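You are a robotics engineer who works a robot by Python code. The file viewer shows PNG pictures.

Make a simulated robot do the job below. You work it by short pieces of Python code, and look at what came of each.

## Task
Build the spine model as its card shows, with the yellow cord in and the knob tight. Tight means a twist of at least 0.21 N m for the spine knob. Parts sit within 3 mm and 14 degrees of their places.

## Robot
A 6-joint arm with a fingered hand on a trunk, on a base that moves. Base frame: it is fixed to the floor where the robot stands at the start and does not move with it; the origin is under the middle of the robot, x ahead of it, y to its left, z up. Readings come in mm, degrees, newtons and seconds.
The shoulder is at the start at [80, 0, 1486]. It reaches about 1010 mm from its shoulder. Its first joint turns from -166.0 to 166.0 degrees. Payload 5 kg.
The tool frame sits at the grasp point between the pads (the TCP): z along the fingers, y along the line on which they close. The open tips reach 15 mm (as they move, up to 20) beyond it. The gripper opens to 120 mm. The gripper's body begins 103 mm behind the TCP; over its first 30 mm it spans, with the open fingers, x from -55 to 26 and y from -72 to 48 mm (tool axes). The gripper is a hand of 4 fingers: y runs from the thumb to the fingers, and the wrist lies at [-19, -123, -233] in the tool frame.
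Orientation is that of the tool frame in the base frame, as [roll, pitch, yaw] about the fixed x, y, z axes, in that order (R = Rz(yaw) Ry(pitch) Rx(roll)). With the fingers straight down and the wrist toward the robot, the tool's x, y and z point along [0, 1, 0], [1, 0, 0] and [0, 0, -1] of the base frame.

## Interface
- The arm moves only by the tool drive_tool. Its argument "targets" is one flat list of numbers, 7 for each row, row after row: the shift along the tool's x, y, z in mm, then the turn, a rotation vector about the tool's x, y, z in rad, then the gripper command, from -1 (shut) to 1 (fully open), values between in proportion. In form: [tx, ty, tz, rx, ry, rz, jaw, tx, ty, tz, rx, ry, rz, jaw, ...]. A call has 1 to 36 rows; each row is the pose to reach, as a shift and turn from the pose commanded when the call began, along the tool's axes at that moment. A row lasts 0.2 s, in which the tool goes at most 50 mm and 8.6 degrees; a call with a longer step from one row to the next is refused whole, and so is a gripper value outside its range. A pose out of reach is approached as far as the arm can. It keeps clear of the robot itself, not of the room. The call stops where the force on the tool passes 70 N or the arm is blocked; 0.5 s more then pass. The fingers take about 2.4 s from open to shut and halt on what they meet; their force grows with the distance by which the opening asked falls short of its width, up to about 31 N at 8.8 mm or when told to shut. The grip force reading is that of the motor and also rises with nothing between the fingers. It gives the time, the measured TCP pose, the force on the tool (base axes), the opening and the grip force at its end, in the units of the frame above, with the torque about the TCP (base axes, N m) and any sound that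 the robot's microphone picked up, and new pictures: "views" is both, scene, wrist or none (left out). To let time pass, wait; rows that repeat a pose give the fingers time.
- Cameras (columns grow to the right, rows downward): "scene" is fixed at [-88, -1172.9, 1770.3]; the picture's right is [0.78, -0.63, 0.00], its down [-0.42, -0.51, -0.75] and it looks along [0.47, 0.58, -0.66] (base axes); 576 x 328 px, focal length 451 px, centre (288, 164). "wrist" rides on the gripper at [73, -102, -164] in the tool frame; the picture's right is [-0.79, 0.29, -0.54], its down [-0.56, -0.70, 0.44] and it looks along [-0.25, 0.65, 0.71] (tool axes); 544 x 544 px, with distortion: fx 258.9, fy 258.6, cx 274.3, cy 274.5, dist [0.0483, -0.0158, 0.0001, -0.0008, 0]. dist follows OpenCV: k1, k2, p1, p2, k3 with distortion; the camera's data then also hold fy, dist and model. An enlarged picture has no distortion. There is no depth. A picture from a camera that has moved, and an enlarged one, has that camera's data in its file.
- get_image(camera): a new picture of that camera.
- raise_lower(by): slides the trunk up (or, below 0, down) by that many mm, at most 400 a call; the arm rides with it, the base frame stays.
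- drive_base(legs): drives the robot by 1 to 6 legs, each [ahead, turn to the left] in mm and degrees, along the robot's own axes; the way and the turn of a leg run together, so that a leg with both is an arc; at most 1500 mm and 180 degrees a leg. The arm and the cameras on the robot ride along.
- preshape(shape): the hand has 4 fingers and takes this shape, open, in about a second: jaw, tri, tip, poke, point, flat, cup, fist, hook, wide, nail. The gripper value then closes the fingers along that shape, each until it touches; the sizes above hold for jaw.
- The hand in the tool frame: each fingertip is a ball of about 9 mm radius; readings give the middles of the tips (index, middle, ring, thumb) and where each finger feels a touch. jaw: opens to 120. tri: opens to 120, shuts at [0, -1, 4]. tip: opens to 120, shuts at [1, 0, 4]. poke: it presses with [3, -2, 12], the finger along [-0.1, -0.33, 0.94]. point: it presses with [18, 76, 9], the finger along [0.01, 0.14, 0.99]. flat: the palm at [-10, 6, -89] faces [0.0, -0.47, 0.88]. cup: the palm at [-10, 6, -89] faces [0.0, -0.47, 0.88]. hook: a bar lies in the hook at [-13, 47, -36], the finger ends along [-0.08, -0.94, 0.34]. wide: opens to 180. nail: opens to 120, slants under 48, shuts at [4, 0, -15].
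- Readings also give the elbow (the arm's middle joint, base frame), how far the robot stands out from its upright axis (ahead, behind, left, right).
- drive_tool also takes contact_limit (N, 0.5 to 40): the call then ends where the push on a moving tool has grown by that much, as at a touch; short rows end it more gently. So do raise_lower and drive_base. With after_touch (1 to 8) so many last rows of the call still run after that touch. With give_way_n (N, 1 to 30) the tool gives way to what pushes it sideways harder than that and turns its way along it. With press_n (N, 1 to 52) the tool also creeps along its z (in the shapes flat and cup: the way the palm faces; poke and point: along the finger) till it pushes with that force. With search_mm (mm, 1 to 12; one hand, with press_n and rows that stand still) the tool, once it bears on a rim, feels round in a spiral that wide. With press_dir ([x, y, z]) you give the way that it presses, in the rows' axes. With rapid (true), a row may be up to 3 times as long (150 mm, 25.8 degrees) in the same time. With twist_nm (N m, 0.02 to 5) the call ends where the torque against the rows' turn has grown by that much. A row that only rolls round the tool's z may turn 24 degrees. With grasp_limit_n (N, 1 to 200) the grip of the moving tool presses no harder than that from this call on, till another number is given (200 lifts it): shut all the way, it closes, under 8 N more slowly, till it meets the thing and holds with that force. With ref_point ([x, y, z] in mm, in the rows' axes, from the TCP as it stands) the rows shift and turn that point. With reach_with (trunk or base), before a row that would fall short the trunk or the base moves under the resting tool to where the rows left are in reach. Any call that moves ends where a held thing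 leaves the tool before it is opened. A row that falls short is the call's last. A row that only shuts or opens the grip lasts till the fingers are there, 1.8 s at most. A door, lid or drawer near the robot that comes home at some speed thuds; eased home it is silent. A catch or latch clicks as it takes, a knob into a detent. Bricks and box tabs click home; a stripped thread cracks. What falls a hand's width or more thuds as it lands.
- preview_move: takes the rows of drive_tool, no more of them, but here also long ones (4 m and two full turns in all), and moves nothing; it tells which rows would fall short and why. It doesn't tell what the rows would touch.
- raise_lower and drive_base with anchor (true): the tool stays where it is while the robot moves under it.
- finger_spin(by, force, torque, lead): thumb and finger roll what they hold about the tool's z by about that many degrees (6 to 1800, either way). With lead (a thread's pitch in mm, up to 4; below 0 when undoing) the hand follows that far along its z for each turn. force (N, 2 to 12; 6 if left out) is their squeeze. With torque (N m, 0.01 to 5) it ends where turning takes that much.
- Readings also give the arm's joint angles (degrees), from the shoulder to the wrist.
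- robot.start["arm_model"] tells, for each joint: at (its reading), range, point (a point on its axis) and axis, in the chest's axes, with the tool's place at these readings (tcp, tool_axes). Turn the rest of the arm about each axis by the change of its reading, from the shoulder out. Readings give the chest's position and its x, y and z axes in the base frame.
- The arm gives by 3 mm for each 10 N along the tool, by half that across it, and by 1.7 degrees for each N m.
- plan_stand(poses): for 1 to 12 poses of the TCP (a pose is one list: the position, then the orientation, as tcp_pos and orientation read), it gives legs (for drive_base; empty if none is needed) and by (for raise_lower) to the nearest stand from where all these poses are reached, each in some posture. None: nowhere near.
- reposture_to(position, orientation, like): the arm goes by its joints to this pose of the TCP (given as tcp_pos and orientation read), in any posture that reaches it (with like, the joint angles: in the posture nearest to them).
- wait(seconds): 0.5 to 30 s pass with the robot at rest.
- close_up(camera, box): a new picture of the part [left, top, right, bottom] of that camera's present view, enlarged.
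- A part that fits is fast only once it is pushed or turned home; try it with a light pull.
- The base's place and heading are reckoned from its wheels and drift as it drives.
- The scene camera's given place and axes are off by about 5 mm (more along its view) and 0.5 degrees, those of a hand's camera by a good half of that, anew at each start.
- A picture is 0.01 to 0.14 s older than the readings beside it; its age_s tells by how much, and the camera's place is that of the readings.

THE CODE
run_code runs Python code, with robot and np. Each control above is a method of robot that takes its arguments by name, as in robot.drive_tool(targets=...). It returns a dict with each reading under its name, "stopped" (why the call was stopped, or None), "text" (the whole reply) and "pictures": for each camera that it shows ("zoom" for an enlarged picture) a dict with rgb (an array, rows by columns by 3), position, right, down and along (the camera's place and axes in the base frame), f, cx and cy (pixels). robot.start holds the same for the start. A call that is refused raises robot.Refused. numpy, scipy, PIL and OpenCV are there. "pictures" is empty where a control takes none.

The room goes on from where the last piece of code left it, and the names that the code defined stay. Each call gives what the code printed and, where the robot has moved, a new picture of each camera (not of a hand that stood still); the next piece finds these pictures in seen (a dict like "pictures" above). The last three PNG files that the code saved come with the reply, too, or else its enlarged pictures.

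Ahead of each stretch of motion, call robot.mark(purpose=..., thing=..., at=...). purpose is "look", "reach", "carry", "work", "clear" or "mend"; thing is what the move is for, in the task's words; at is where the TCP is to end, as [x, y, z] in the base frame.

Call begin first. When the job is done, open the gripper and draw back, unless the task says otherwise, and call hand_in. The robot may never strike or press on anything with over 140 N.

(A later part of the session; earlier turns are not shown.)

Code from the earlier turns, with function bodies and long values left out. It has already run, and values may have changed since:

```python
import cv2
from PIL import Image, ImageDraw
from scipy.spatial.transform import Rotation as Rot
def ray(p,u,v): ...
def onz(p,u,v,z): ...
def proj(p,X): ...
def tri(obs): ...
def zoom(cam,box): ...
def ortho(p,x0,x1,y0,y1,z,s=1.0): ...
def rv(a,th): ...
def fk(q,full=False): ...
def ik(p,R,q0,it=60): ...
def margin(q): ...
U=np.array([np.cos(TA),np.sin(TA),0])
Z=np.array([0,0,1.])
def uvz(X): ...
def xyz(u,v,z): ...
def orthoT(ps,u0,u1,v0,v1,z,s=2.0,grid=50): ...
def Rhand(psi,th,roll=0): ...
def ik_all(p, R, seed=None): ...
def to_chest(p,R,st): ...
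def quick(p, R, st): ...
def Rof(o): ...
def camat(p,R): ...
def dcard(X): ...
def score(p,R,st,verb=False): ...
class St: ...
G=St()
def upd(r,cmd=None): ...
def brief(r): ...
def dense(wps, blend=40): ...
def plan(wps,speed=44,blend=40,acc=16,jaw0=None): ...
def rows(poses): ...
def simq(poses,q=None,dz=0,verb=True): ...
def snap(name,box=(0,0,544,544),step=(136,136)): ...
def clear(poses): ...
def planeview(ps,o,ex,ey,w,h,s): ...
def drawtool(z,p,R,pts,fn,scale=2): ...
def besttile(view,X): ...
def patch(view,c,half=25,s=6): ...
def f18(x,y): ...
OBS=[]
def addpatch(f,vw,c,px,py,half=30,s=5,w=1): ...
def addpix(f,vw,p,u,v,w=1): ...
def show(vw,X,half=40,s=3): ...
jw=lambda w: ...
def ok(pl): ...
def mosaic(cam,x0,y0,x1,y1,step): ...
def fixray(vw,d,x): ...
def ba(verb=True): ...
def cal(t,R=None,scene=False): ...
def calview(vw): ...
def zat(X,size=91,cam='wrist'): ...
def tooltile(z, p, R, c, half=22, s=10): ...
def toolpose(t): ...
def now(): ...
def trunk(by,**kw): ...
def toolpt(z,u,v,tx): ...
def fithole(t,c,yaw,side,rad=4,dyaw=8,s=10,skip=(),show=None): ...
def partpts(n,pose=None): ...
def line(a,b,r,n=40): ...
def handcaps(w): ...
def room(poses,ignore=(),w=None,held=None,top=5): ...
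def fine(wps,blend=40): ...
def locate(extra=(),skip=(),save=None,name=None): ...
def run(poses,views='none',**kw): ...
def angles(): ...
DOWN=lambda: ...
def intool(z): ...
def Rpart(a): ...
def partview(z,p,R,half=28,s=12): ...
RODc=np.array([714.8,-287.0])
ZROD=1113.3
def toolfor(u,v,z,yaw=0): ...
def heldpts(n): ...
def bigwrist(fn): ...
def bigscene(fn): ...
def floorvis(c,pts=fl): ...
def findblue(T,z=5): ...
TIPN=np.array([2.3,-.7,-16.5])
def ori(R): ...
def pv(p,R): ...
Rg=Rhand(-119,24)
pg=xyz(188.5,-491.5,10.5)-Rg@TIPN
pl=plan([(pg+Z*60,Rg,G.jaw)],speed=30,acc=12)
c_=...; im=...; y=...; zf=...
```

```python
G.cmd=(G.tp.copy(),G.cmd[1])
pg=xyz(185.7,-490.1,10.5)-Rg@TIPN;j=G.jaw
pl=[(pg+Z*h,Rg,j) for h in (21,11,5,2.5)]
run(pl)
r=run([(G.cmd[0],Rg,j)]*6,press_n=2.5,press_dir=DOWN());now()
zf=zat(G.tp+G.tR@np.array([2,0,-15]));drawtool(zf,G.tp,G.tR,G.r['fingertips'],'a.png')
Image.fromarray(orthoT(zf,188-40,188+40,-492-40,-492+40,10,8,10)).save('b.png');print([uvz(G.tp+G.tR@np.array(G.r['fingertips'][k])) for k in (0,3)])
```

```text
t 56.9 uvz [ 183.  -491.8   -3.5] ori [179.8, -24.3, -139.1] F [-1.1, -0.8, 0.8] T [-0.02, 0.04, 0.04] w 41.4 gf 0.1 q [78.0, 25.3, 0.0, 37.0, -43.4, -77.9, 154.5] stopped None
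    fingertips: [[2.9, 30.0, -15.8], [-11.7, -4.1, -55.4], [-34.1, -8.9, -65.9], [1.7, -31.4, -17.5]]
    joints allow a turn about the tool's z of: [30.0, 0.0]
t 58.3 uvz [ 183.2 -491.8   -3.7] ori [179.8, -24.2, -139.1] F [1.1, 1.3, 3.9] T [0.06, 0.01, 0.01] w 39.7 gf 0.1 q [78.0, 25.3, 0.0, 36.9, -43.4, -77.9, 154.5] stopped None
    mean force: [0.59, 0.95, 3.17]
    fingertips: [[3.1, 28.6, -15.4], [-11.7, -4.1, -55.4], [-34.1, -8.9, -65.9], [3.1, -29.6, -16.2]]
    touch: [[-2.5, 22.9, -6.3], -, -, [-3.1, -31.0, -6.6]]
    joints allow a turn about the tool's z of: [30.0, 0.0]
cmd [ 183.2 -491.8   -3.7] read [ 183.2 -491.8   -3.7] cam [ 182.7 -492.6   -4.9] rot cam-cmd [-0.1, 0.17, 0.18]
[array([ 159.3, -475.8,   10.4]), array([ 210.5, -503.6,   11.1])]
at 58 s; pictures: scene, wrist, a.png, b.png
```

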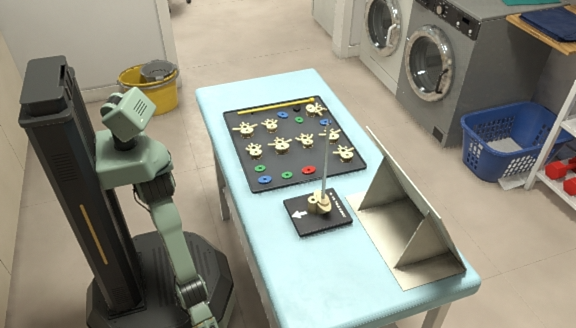

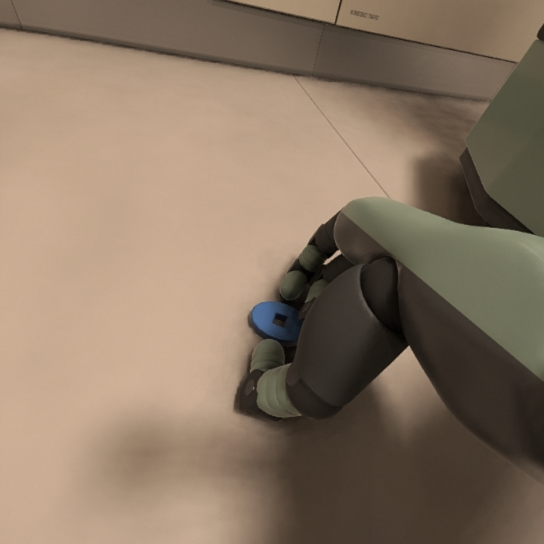

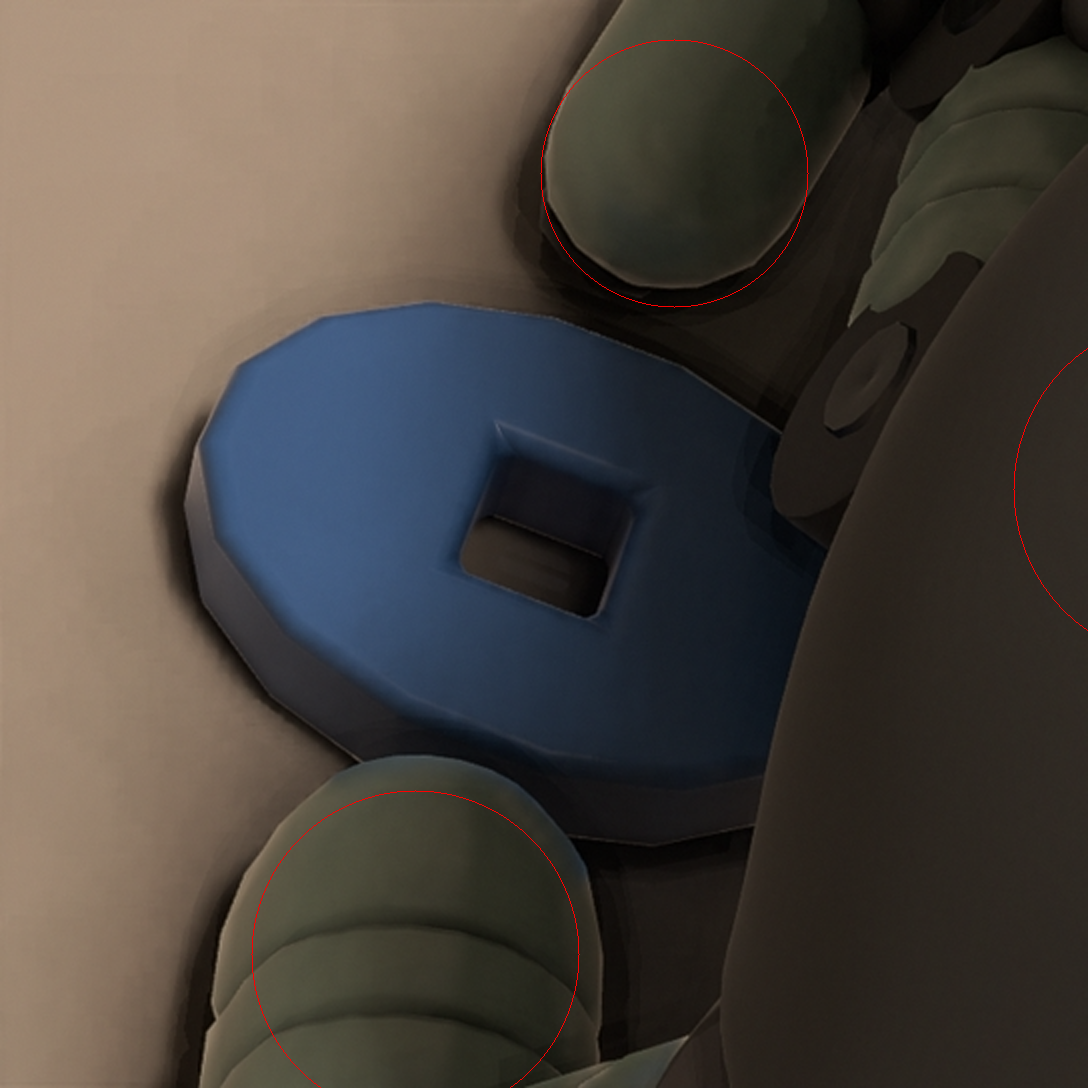

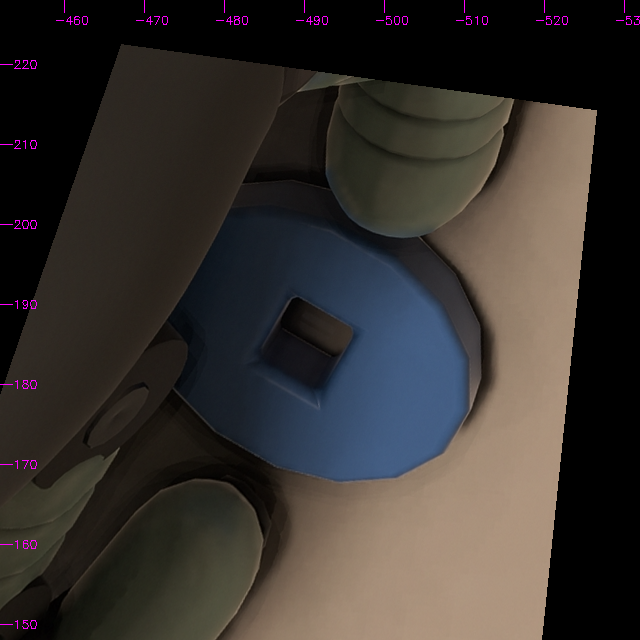

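```python
r=run([(G.cmd[0],Rg,-1)]*3,press_n=2.5,press_dir=DOWN(),grasp_limit_n=5);angles();now()
def takeref(c,yaw,side=11.6):
    z=zat(xyz(*c));c_,y,im=fithole(z,c,yaw,side,rad=3,dyaw=4);print('ref',c_,round(y,1))
    G.ref=dict(z=intool(z),p=G.tR.T@(xyz(*c_)-G.tp),R=G.tR.T@Rpart(y));print('in tool',G.ref['p'])
def compare(fn,half=28,s=12):
    now();z2=intool(zat(G.tp+G.tR@G.ref['p']));G.z2=z2
    ims=[partview(z,G.ref['p'],G.ref['R'],half,s) for z in(G.ref['z'],z2)]
    for im in ims:
        k=half*s;d=int(4.8*s);cv2.rectangle(im,(k-d,k-d),(k+d,k+d),(255,0,255),1)
    Image.fromarray(np.hstack(ims)).save(fn)
takeref((185.1,-490.1,10),151)
p0=G.cmd[0]
r=run([(p0+Z*h,Rg,-1) for h in(3,9,15,18)]);angles();compare('a.png')
```

```text
t 59.4 uvz [ 184.2 -492.4   -5.3] ori [179.9, -24.2, -139.2] F [1.1, -0.6, 1.8] T [-0.04, -0.04, 0.01] w 27.4 gf 3.2 q [78.0, 25.4, 0.0, 36.6, -43.3, -77.7, 154.6] stopped None
    mean force: [0.51, 0.12, 1.79]
    fingertips: [[3.2, 20.9, -14.5], [-10.6, -3.4, -59.2], [-32.6, -7.7, -67.9], [3.5, -25.3, -17.0]]
    touch: [[2.7, 14.7, -15.3], -, -, [1.0, -19.8, -12.8]]
    joints allow a turn about the tool's z of: [30.0, 0.0]
index normal down deg -4.7 len 6.3 contact rel tcp [-11.   10.4  15.1]
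thumb normal down deg 41.2 len 7.4 contact rel tcp [19.4 -5.8 12.1]
cmd [ 184.2 -492.4   -5.3] read [ 184.2 -492.4   -5.3] cam [ 183.6 -492.1   -4.3] rot cam-cmd [-0.02, 0.19, 0.1]
ref [ 184.1 -490.1   10. ] 151.0
in tool [  4.1   0.6 -13.9]
t 60.7 uvz [ 183.7 -492.2   11.8] ori [179.8, -24.1, -139.1] F [-1.0, -0.2, -0.5] T [0.0, 0.01, 0.0] w 26.2 gf 3.3 q [78.0, 22.9, 0.0, 44.4, -42.7, -81.6, 150.9] stopped None
    fingertips: [[4.3, 20.0, -13.7], [-10.9, -3.6, -64.6], [-32.1, -7.4, -71.8], [2.8, -25.0, -16.8]]
    touch: [[3.1, 13.8, -15.5], -, -, [3.0, -17.1, -15.6]]
    joints allow a turn about the tool's z of: [30.0, 0.0]
index normal down deg -9.9 len 6.6 contact rel tcp [-10.4   9.7  15.5]
thumb normal down deg 7.1 len 8.0 contact rel tcp [16.8 -5.1 15.4]
cmd [ 184.2 -492.4   12.7] read [ 183.7 -492.2   11.8] cam [ 182.3 -494.2   13.8] rot cam-cmd [-0.01, 0.25, 0.02]
at 61 s; pictures: scene, wrist, a.png
```

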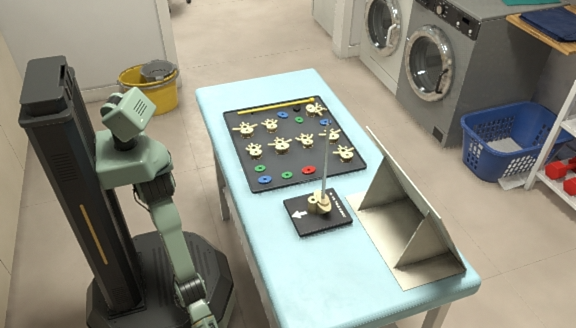

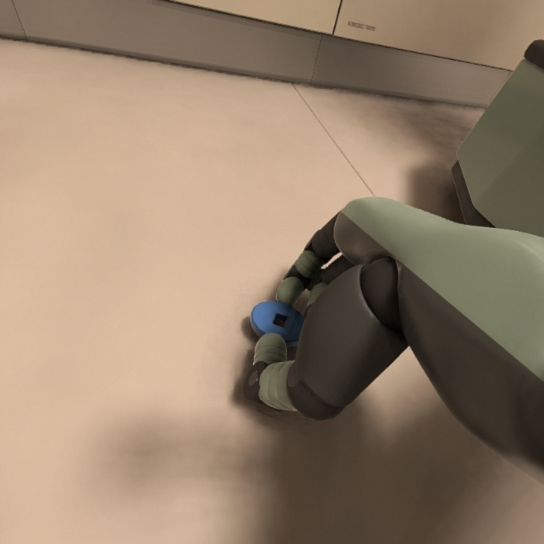

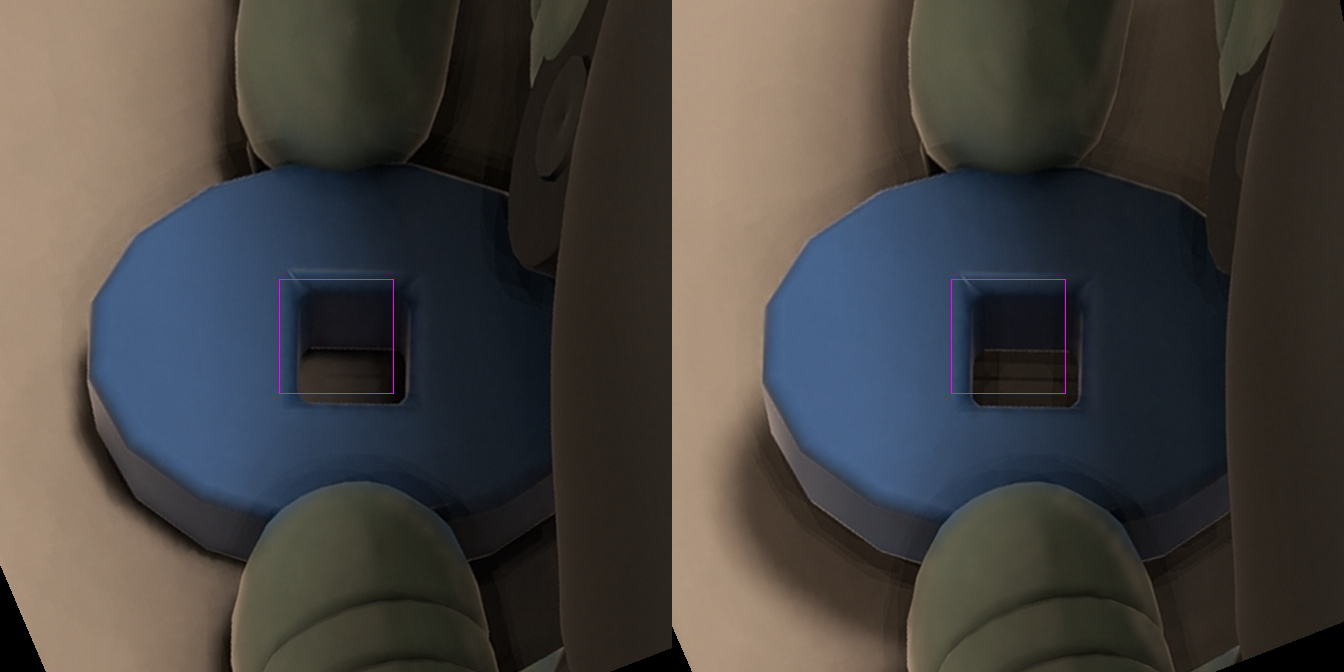

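```python
robot.mark(purpose='carry',thing='blue disc',at=list(xyz(715,-287,835)))
trunk(400);angles();compare('a.png')
```

```text
t 65.9 uvz [ 183.4 -492.6  412.3] ori [179.8, -24.2, -139.0] F [0.2, -0.2, -0.4] T [-0.02, 0.05, -0.01] w 26.2 gf 2.6 q [78.0, 22.9, 0.0, 44.6, -42.7, -81.7, 150.8] stopped None
    fingertips: [[4.3, 20.0, -13.7], [-10.9, -3.6, -64.6], [-32.1, -7.4, -71.8], [2.8, -25.0, -16.8]]
    touch: [[3.2, 13.8, -15.6], -, -, [3.6, -17.8, -14.2]]
chest [ 164.4   29.1 1142.5]
index normal down deg -11.1 len 6.6 contact rel tcp [-10.4   9.7  15.6]
thumb normal down deg 15.2 len 7.7 contact rel tcp [16.9 -6.4 14.4]
cmd [ 184.2 -492.4  411. ] read [ 183.4 -492.6  412.3] cam [ 183.5 -494.   413.4] rot cam-cmd [-0.05, 0.23, 0.1]
at 66 s; pictures: scene, wrist, a.png
```

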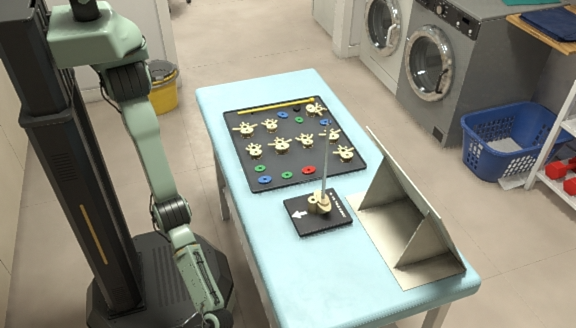

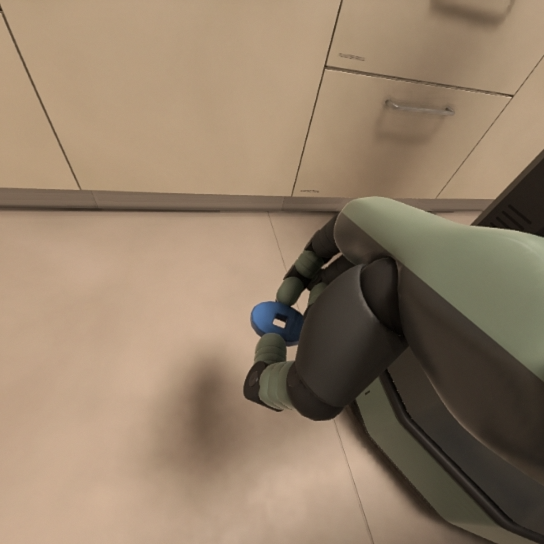

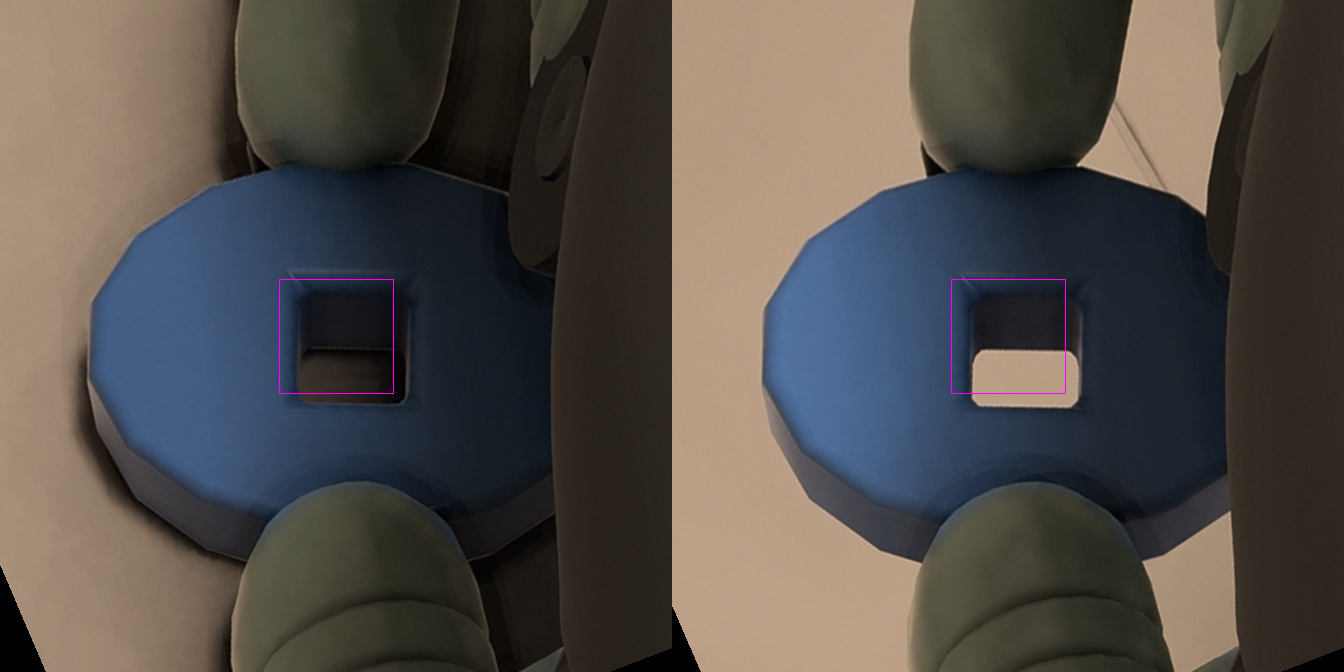

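```python
G.ref['p']=G.ref['p']+G.ref['R']@np.array([-.6,-1.5,0]);G.hp=G.ref['p'].copy();G.hR=G.ref['R'].copy();print(G.hp,G.hR)
trunk(342)
p1,R1=toolfor(RODc[0]-26,RODc[1]-12,ZROD+10+10);print(uvz(p1),np.round(uvz(R1[:,0]),2).tolist())
wps=[(xyz(330,-500,930),Rhand(-50,24),-1,150),(xyz(600,-360,1090),Rhand(55,24),-1,100),(p1-U*30+Z*6,R1,-1,20),(p1,R1,-1)]
pl=plan(wps,speed=40,acc=10);Q=simq(pl);room(fine(wps)[::3],w=29,held=heldpts('b1'))
print(len(pl),ok(pl[:36]))
```

```text
[  2.7  -0.  -14.5] [[-0.   0.9  0.4]
 [ 1.   0.   0. ]
 [ 0.   0.4 -0.9]]
t 70.4 uvz [ 182.6 -492.9  755.4] ori [179.8, -24.2, -139.0] F [-0.5, 0.0, -0.4] T [-0.02, 0.04, 0.01] w 26.2 gf 2.9 q [78.0, 22.8, 0.0, 44.7, -42.7, -81.7, 150.8] stopped None
    fingertips: [[4.3, 20.0, -13.7], [-10.9, -3.6, -64.6], [-32.1, -7.4, -71.8], [2.8, -25.0, -16.8]]
    touch: [[2.9, 14.1, -15.0], -, -, [3.0, -17.4, -14.2]]
chest [ 165.2   29.3 1483.8]
[ 688.8 -295.5 1119. ] [-0.0, 0.91, 0.41]
rows 34 ikerr 0.0001 maxstep 8.1 min [  53.6   -2.2    0.    47.4  -43.6 -113.1  -22.6] max [ 77.6  31.3   0.  119.7  47.9 -70.3 148.9] end [  53.6   31.3    0.    94.5   46.6 -110.5  -22.6]
room [('rod', (-1.9, 'index', 68)), ('card', (151.2, 'index', 68))]
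would fall short: row 28 (row 28: joint 5 at its end (1 is at the shoulder); short by 14.0 mm and 243.0 degrees; another posture of the arm reaches the last pose; with reach_with the robot looks for a place from which the rows are in reach)
fingertips at the last pose, as now bent (base frame): [[563.0, -525.0, 1134.0], [527.0, -549.0, 1174.0], [516.0, -569.0, 1172.0], [519.0, -511.0, 1136.0]]
34 False
at 70 s; pictures: scene, wrist
```

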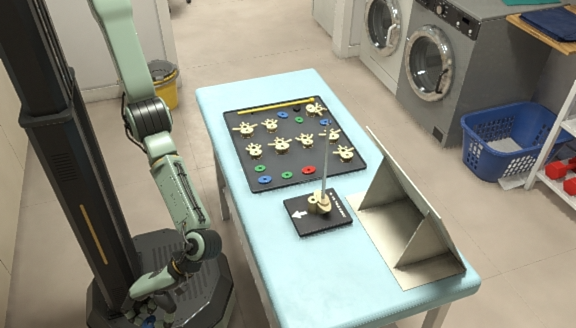

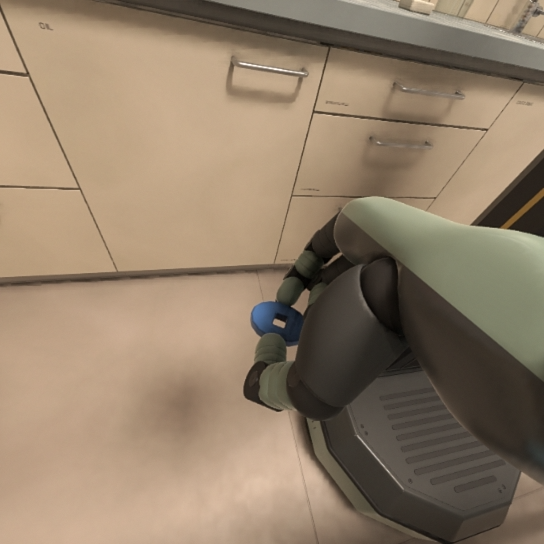

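```python
handcaps_tip=handcaps
def handcaps(w):
    if w>52: return handcaps_tip(w)
    yi=w/2+7.5;yt=-(w/2+10.5)
    I=[(3.5,yi,-14.5,9),(6,yi+18,-26,10.5),(9,yi+28,-50,11.5),(14,35,-85,14)]
    T=[(2.8,yt,-16.8,10),(2,yt-23,-21,11.5),(2,yt-26,-60,15),(0,-45,-110,26)]
    M=[(-14,38,-82,13),(-14,37,-33,11),(-13,8,-38,10),(-12,-4,-56,9)];Rg_=[(-42,31,-87,13),(-38,35,-40,11),(-35,2,-46,10),(-32,-8,-65,9)]
    C=[]
    for nm,ch in(('index',I),('thumb',T),('middle',M),('ring',Rg_)):
        for a,b in zip(ch,ch[1:]): C+=[(nm,np.array(a)+(np.array(b)-np.array(a))*t) for t in np.linspace(0,1,6)]
    C+=[('palm',np.array([x,y,z,20.])) for x in(-40,-15,7) for y,z in((28,-95),(0,-112),(-28,-126),(-50,-140))]
    C+=[('wrist',np.array([-19,-81,-177,50.])),('wrist',np.array([-19,-123,-233,60.])),('cam',np.array([73,-102,-164,30.]))]
    return [c[0] for c in C],np.array([c[1] for c in C])
wps=[(xyz(330,-500,900),Rhand(-50,24),-1,150),(xyz(625,-340,1060),Rhand(60,24),-1,100),(p1-U*45+Z*2,R1,-1,30),(p1,R1,-1)]
pl=plan(wps,speed=40,acc=10);Q=simq(pl);room(fine(wps)[::3],w=29,held=heldpts('b1'))
low=toolfor(*RODc,846);room([(low[0],low[1],0)],w=29,ignore=());print(pv(*low))
def atrod():
    angles();compare('a.png')
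    z1=zat(xyz(*RODc,ZROD)*.5+(G.tp+G.tR@G.hp)*.5,100);G.z1=z1
    im=cv2.resize(z1['rgb'],None,fx=2,fy=2,interpolation=cv2.INTER_CUBIC);uv=proj(z1,xyz(*RODc,ZROD))[0]*2;cv2.drawMarker(im,(int(uv[0]),int(uv[1])),(255,0,255),0,14,1);print('pred tip px',uv)
    Image.fromarray(im).save('b.png')
    z3=zat(xyz(*RODc,ZROD),96,'scene');G.z3=z3;Image.fromarray(cv2.resize(z3['rgb'],None,fx=2,fy=2,interpolation=cv2.INTER_CUBIC)).save('c.png')
if len(pl)<=36 and ok(pl):
    r=run(pl);atrod()
```

```text
rows 35 ikerr 0.0001 maxstep 7.6 min [  53.6   -3.6    0.    47.   -43.8 -113.2  -22.6] max [ 77.6  31.3   0.  116.5  48.  -65.4 149. ] end [  53.6   31.3    0.    94.5   46.6 -110.5  -22.6]
room [('rod', (12.5, 'index', 69)), ('card', (148.5, 'ring', 69)), ('rim', (300.6, 'thumb', 43))]
room [('rod', (8.0, 'index', 0)), ('card', (57.5, 'index', 0)), ('rim', (131.5, 'index', 0)), ('red', (163.2, 'index', 0)), ('g1', (168.7, 'thumb', 0))]
would fall short: row 1 (row 1: joint 6 at its end (1 is at the shoulder); short by 500.0 mm and 132.0 degrees; another posture of the arm reaches the last pose; with reach_with the robot looks for a place from which the rows are in reach)
would fall short: row 29 (row 29: joint 5 at its end (1 is at the shoulder); short by 15.0 mm and 237.0 degrees; another posture of the arm reaches the last pose; with reach_with the robot looks for a place from which the rows are in reach)
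fingertips at the last pose, as now bent (base frame): [[563.0, -525.0, 1134.0], [527.0, -549.0, 1174.0], [516.0, -569.0, 1172.0], [519.0, -511.0, 1136.0]]
at 70 s; pictures: scene, wrist
```

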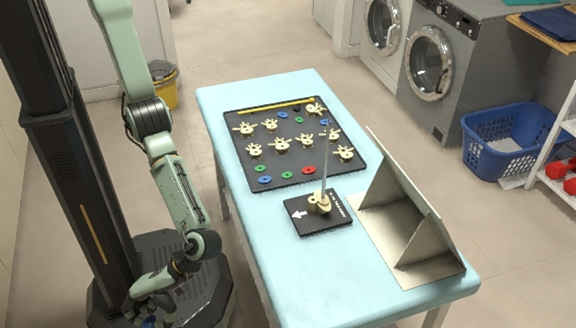

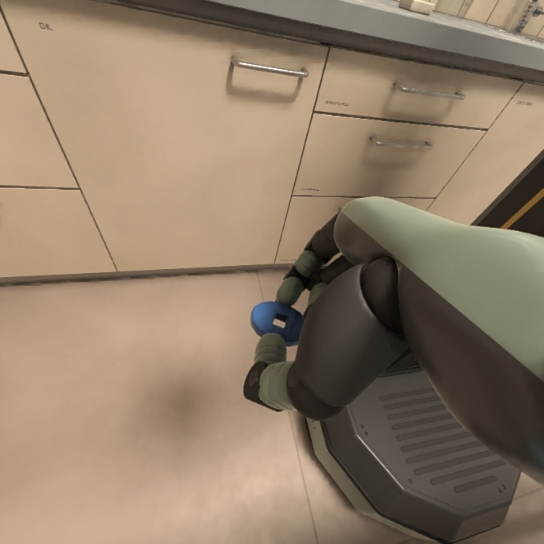

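```python
def rows(poses):
    p0,R0_=G.cmd;t=[];last=np.zeros(3)
    for p,R,j in poses:
        v=Rot.from_matrix(R0_.T@R).as_rotvec();n=np.linalg.norm(v)
        if n>1: 
            v2=v-v/n*2*np.pi
            if np.linalg.norm(v2-last)<np.linalg.norm(v-last): v=v2
        last=v;t+=list(R0_.T@(p-p0))+list(v)+[float(np.clip(j,-1,1))]
    return [float(x) for x in t]
if len(pl)<=36 and ok(pl+[(low[0],low[1],-1)][:36-len(pl)]):
    r=run(pl);atrod()
```

```text
t 77.8 uvz [ 688.  -294.6 1118.8] ori [-180.0, -24.3, 70.0] F [0.5, 0.3, -1.0] T [0.0, 0.0, -0.01] w 25.0 gf 2.8 q [53.6, 31.3, 0.0, 94.5, 46.7, -110.8, -22.5] stopped None
    fingertips: [[4.3, 20.0, -13.7], [-11.8, -3.8, -62.5], [-33.0, -8.5, -72.9], [2.8, -23.6, -15.7]]
    touch: [[2.9, 13.6, -12.9], -, -, [3.0, -17.5, -12.8]]
    joints allow a turn about the tool's z of: [50.0, -20.0]
index normal down deg 11.4 len 6.6 contact rel tcp [13.6 -2.6 13. ]
thumb normal down deg 22.3 len 6.8 contact rel tcp [-17.5  -2.6  12.9]
cmd [ 688.8 -295.5 1119. ] read [ 688.  -294.6 1118.8] cam [ 689.  -295.  1120.7] rot cam-cmd [0.15, 0.21, 0.17]
pred tip px [495.2 475.6]
at 78 s; pictures: scene, wrist, a.png, b.png, c.png
```

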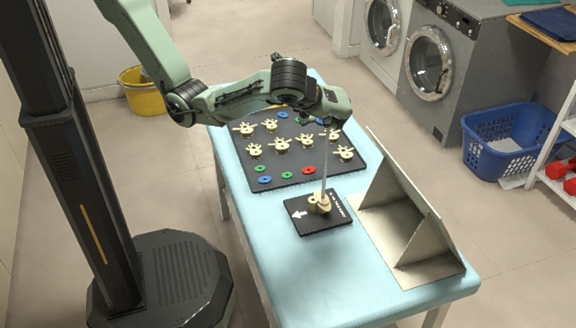

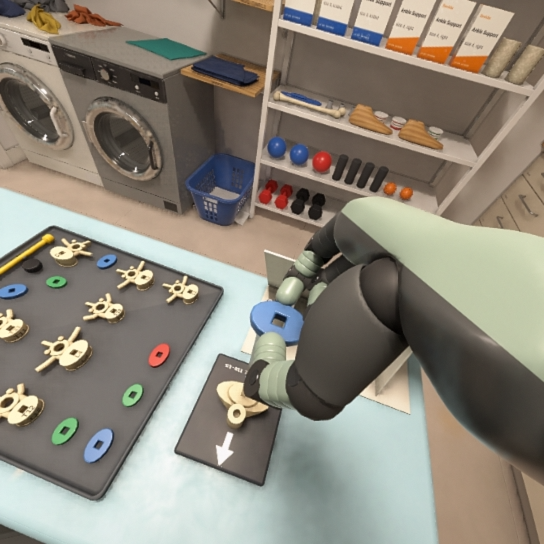

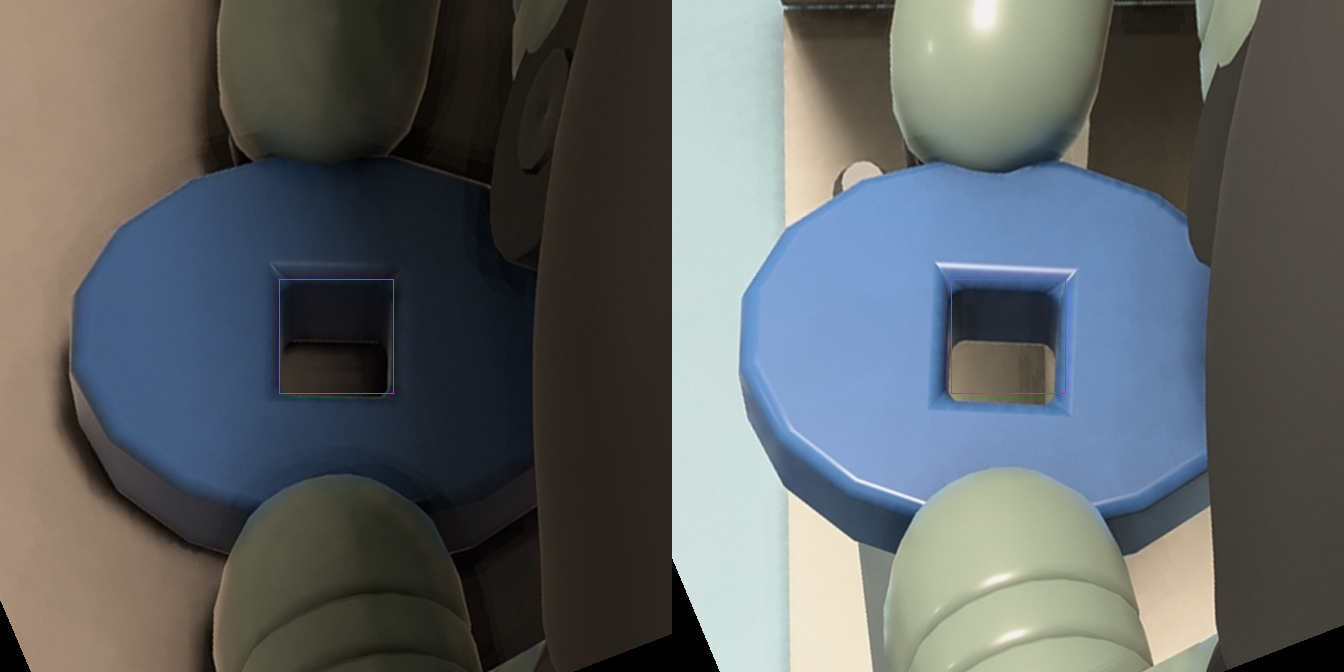

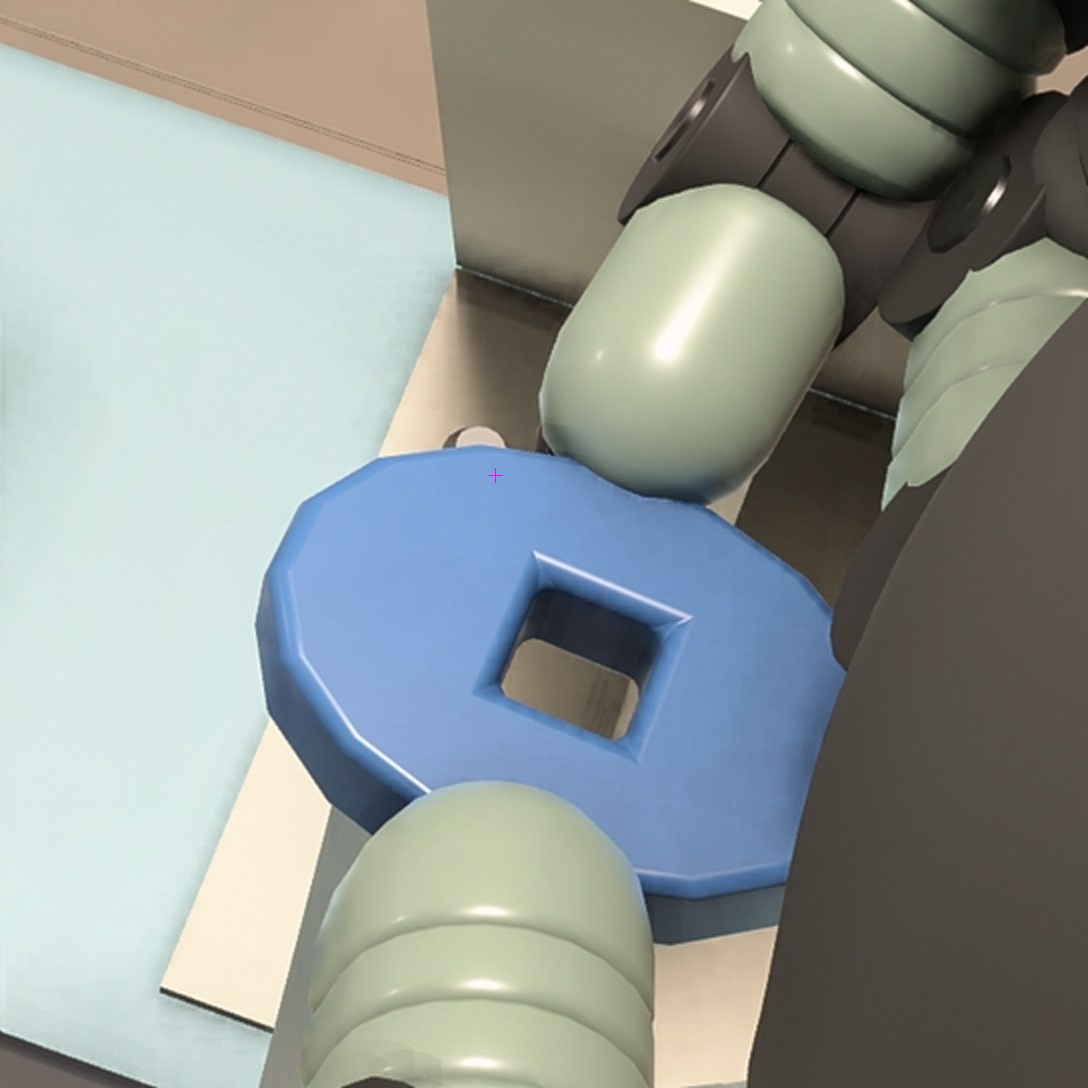

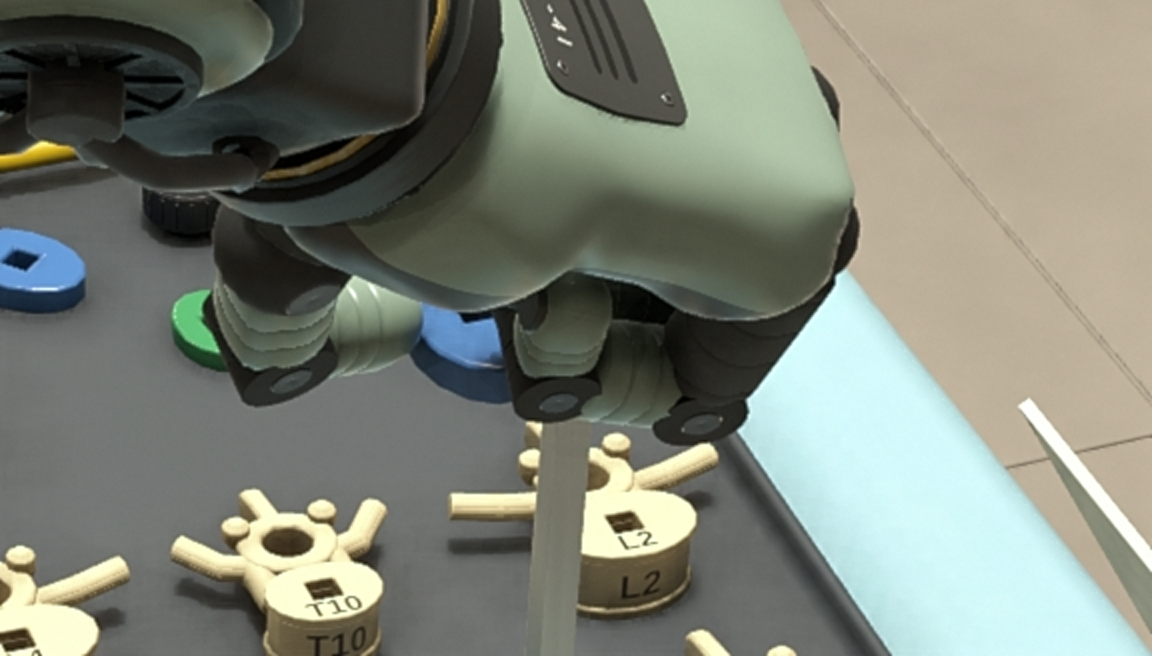

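```python
OBS=[o for o in OBS if not(o[0]=='g2' and o[1]['name']=='t20') and not (o[0]=='b1' and o[1]['name'] in('t20','t24'))]
locate(save='a.png')
vw=OBS[-1][1]
def addcal(f,vw,z,u,v,w=1):
    Q=vw['R']@Rot.from_rotvec(np.radians(G.cal[3:6])).as_matrix()@vw['R'].T;OBS.append((f,vw,Q.T@ray(z,u,v)[1],w))
addcal('rodtop',vw,G.z1,479/2,447/2,.7);addcal('cardc',vw,G.z1,160/2,990/2)
zt=zat(G.F['tube']*.5+G.F['arrow']*.5);Image.fromarray(cv2.resize(zt['rgb'],None,fx=2,fy=2,interpolation=cv2.INTER_CUBIC)).save('b.png')
print(proj(zt,G.F['tube'])*2,proj(zt,G.F['arrow'])*2)
```

```text
cmd [ 688.8 -295.5 1119. ] read [ 688.  -294.6 1118.8] cam [ 689.  -295.  1120.7] rot cam-cmd [0.15, 0.21, 0.17]
delta [-0.4 -1.2 -0.4] world tool [ 688.6 -296.2 1120.2] minus cmd [-0.2 -0.6  1.3] [('L5', 0.06, np.float64(172.1)), ('L4', 0.3, np.float64(-90.4)), ('L2', 0.33, np.float64(-90.5)), ('L1', 0.14, np.float64(-90.0)), ('T12', 0.09, np.float64(-90.8)), ('T10', 0.27, np.float64(-90.5)), ('b0', 0.06, np.float64(89.4)), ('b2', 0.37, np.float64(80.3)), ('red', 0.16, np.float64(89.2)), ('g0', 1.05, np.float64(89.2)), ('g1', 0.12, np.float64(89.3)), ('g2', 0.67, np.float64(10.1))]
[[640.7 243.4]] [[437.3 851. ]]
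at 78 s; pictures: b.png
```

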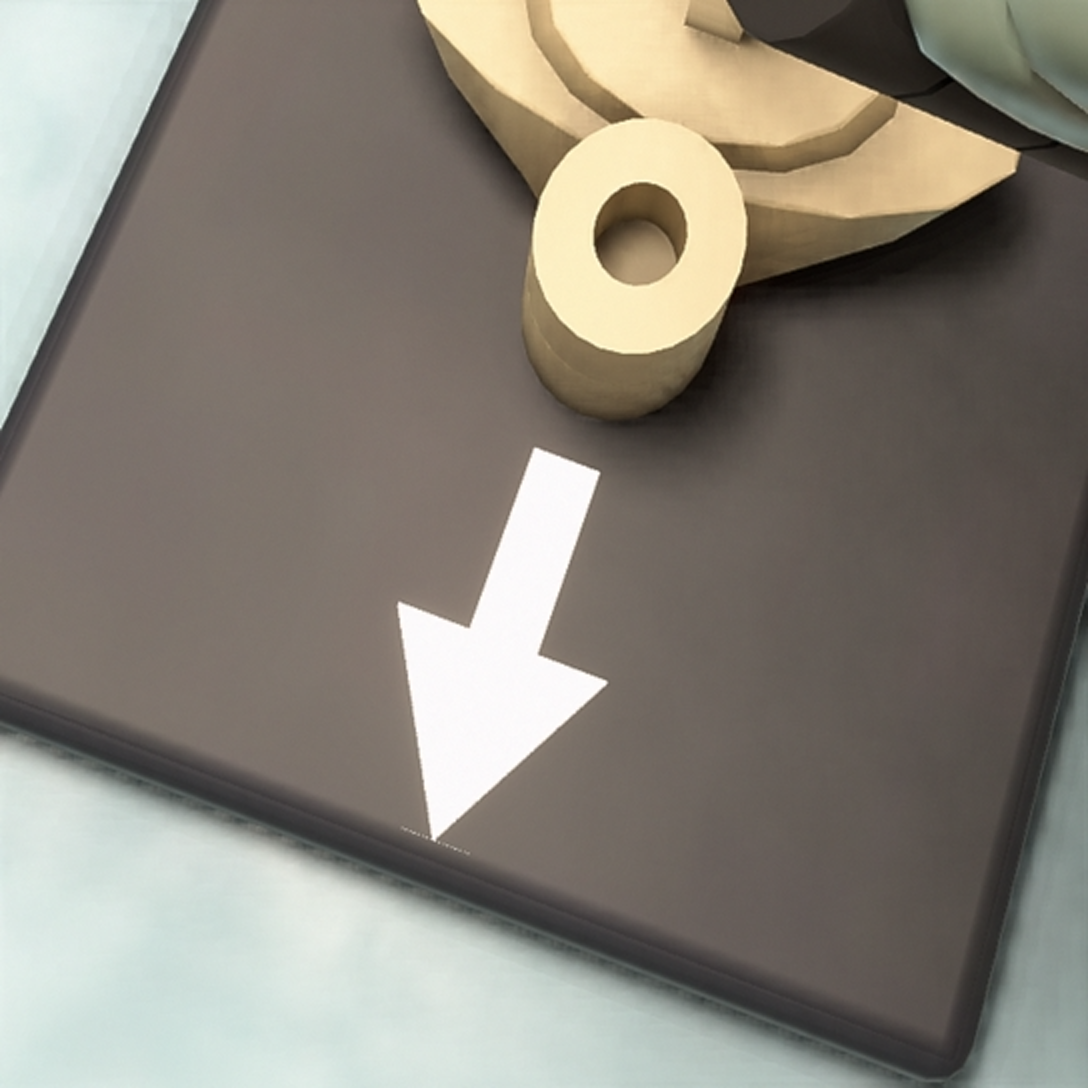

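```python
addcal('tube',vw,zt,640/2,234/2);addcal('arrow',vw,zt,434/2,839/2)
def skew(a): return np.array([[0,-a[2],a[1]],[a[2],0,-a[0]],[-a[1],a[0],0]])
def ba(verb=True,only=None):
    fs=sorted({o[0] for o in OBS if sum(p[0]==o[0] for p in OBS)>1});ob=[o for o in OBS if o[0] in fs]
    vws=[]
    for o in ob:
        if o[1]['name']!='scene' and not any(o[1] is w for w in vws): vws.append(o[1])
    nf=len(fs);N=15+3*nf+6*len(vws);x=np.zeros(N);x[:15]=G.cal
    for i,f in enumerate(fs):
        A=np.eye(3)*1e-6;b=np.zeros(3)
        for g,vw,d,w in ob:
            if g==f: o,dd=fixray(vw,d,G.cal);M=np.eye(3)-np.outer(dd,dd);A+=M;b+=M@o
        x[15+3*i:18+3*i]=np.linalg.solve(A,b)
    sig=np.r_[[3,3,3,.3,.3,.3,5,5,5,.5,.5,.5,8,8,.8],np.full(3*nf,1e4),np.tile([.9,.9,.9,.08,.08,.08],len(vws))];x0=x.copy();x0[:15]=0;k_=np.pi/180
    for it in range(8):
        H=np.diag(1/sig**2);g=-(x-x0)/sig**2;E=[]
        for f,vw,d,w in ob:
            o,dd=fixray(vw,d,x);i=15+3*fs.index(f);X=x[i:i+3];k=[j for j,q in enumerate(vws) if q is vw];J=np.zeros((3,N))
            if k: k=15+3*nf+6*k[0];o=o+x[k:k+3];dd=dd+np.cross(k_*x[k+3:k+6],dd);dd/=np.linalg.norm(dd)
            M=np.eye(3)-np.outer(dd,dd);L=(X-o)@dd;e=M@(X-o);S=L*skew(dd)*k_
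            J[:,i:i+3]=M
            if vw['name']=='scene': J[:,6:9]=-M;J[:,9:12]=S
            else:
                J[:,0:3]=-M@vw['R'];J[:,3:6]=S@vw['R'];J[:,k:k+3]=-M;J[:,k+3:k+6]=S
                if vw['name']=='start': J[:,12:14]=-M[:,:2];J[:,14]=-M@np.cross(Z,X)*k_
            s=(L*0.0002 if vw['name']=='scene' else 0.08+L*0.0003)/w;ww=1/s**2/(1+(np.linalg.norm(e)/s/2.5)**2)
            H+=ww*J.T@J;g-=ww*J.T@e;E.append(np.linalg.norm(e))
        x+=np.linalg.solve(H,g)
    sd=np.sqrt(np.diag(np.linalg.inv(H)));G.cal=x[:15].copy();G.F={f:x[15+3*i:18+3*i].copy() for i,f in enumerate(fs)}
    for j,vw in enumerate(vws): vw['corr']=x[15+3*nf+6*j:21+3*nf+6*j].copy()
    print('cal',np.round(G.cal,2).tolist());print('sd',np.round(sd[:15],2).tolist())
    if verb:
        for i,f in enumerate(fs):
            if only is None or f in only: print(f,uvz(G.F[f]),[round(float(e),1) for o,e in zip(ob,E) if o[0]==f])
        print([(w['name'],np.round(uvz(w['corr'][:3]),1).tolist(),np.round(uvz(w['corr'][3:]),2).tolist()) for w in vws[-6:]])
ba()
```

```text
cal [-0.49, -1.21, 2.0, 0.25, -0.12, -0.12, -3.08, -0.74, 8.18, -0.04, -0.24, 0.19, 0.22, -0.74, 0.37]
sd [0.79, 0.84, 1.53, 0.06, 0.05, 0.11, 1.86, 1.84, 2.13, 0.06, 0.06, 0.11, 1.53, 1.46, 0.1]
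L1 [883.5 -91.8 798.9] [0.1, 0.3, 0.2, 0.0, 0.0, 0.0, 0.0, 0.3]
L2 [877.   16.7 799.5] [0.1, 0.3, 0.1, 0.0, 0.0, 0.1, 0.0, 0.2]
L4 [688.8  18.2 801.1] [0.1, 0.3, 0.1, 0.0, 0.0, 0.0, 0.0, 0.2]
L5 [862.7 201.5 802.4] [0.1, 0.2, 0.0, 0.1]
T10 [782.9  18.  796.4] [0.0, 0.0, 0.0, 0.0, 0.0]
T11 [689.7 143.8 797.6] [0.2, 0.1, 0.0]
arrow [ 619.7 -287.6  788.5] [0.1, 0.1, 0.1]
b0 [ 589.5 -106.7  785.6] [0.2, 0.1, 0.1, 0.1]
b1 [815.2 -50.  785.6] [0.1, 0.3, 0.1, 0.0]
b2 [893.  124.3 785.4] [0.3, 0.5, 0.1, 0.3]
cardc [ 807.7 -247.   771.1] [0.8, 0.4, 0.2]
ctf [ 850.5 -245.8 1034.6] [0.1, 0.1]
g0 [589.9 -48.7 783.8] [0.1, 0.3, 0.2, 0.7]
g1 [ 664.5 -107.1  783.4] [0.2, 0.1, 0.3, 0.1, 0.0]
g2 [805.1 171.2 783.1] [0.3, 0.2, 0.1, 0.5]
red [ 739.4 -107.8  785.7] [0.3, 0.0, 0.1, 0.1, 0.1]
rodsh [ 715.6 -285.3 1098.7] [0.1, 0.0, 0.6]
rodtop [ 715.2 -285.4 1111.7] [0.1, 0.2, 0.2]
tube [ 683.9 -286.   836.3] [0.1, 0.3, 0.1, 0.2]
[('overtray', [-0.2, 0.2, -0.2], [0.05, 0.04, 0.05]), ('t16', [0.3, 0.2, 0.8], [-0.01, -0.01, 0.02]), ('t18', [0.3, -0.0, 0.4], [-0.0, -0.03, -0.01]), ('t20', [-0.4, -0.8, -0.8], [-0.02, 0.01, 0.03]), ('t24', [0.1, 0.6, 0.4], [0.01, 0.0, -0.02]), ('t78', [-0.2, -0.4, -0.7], [-0.0, -0.07, -0.01])]
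at 78 s; pictures: none, as the robot has not moved
```

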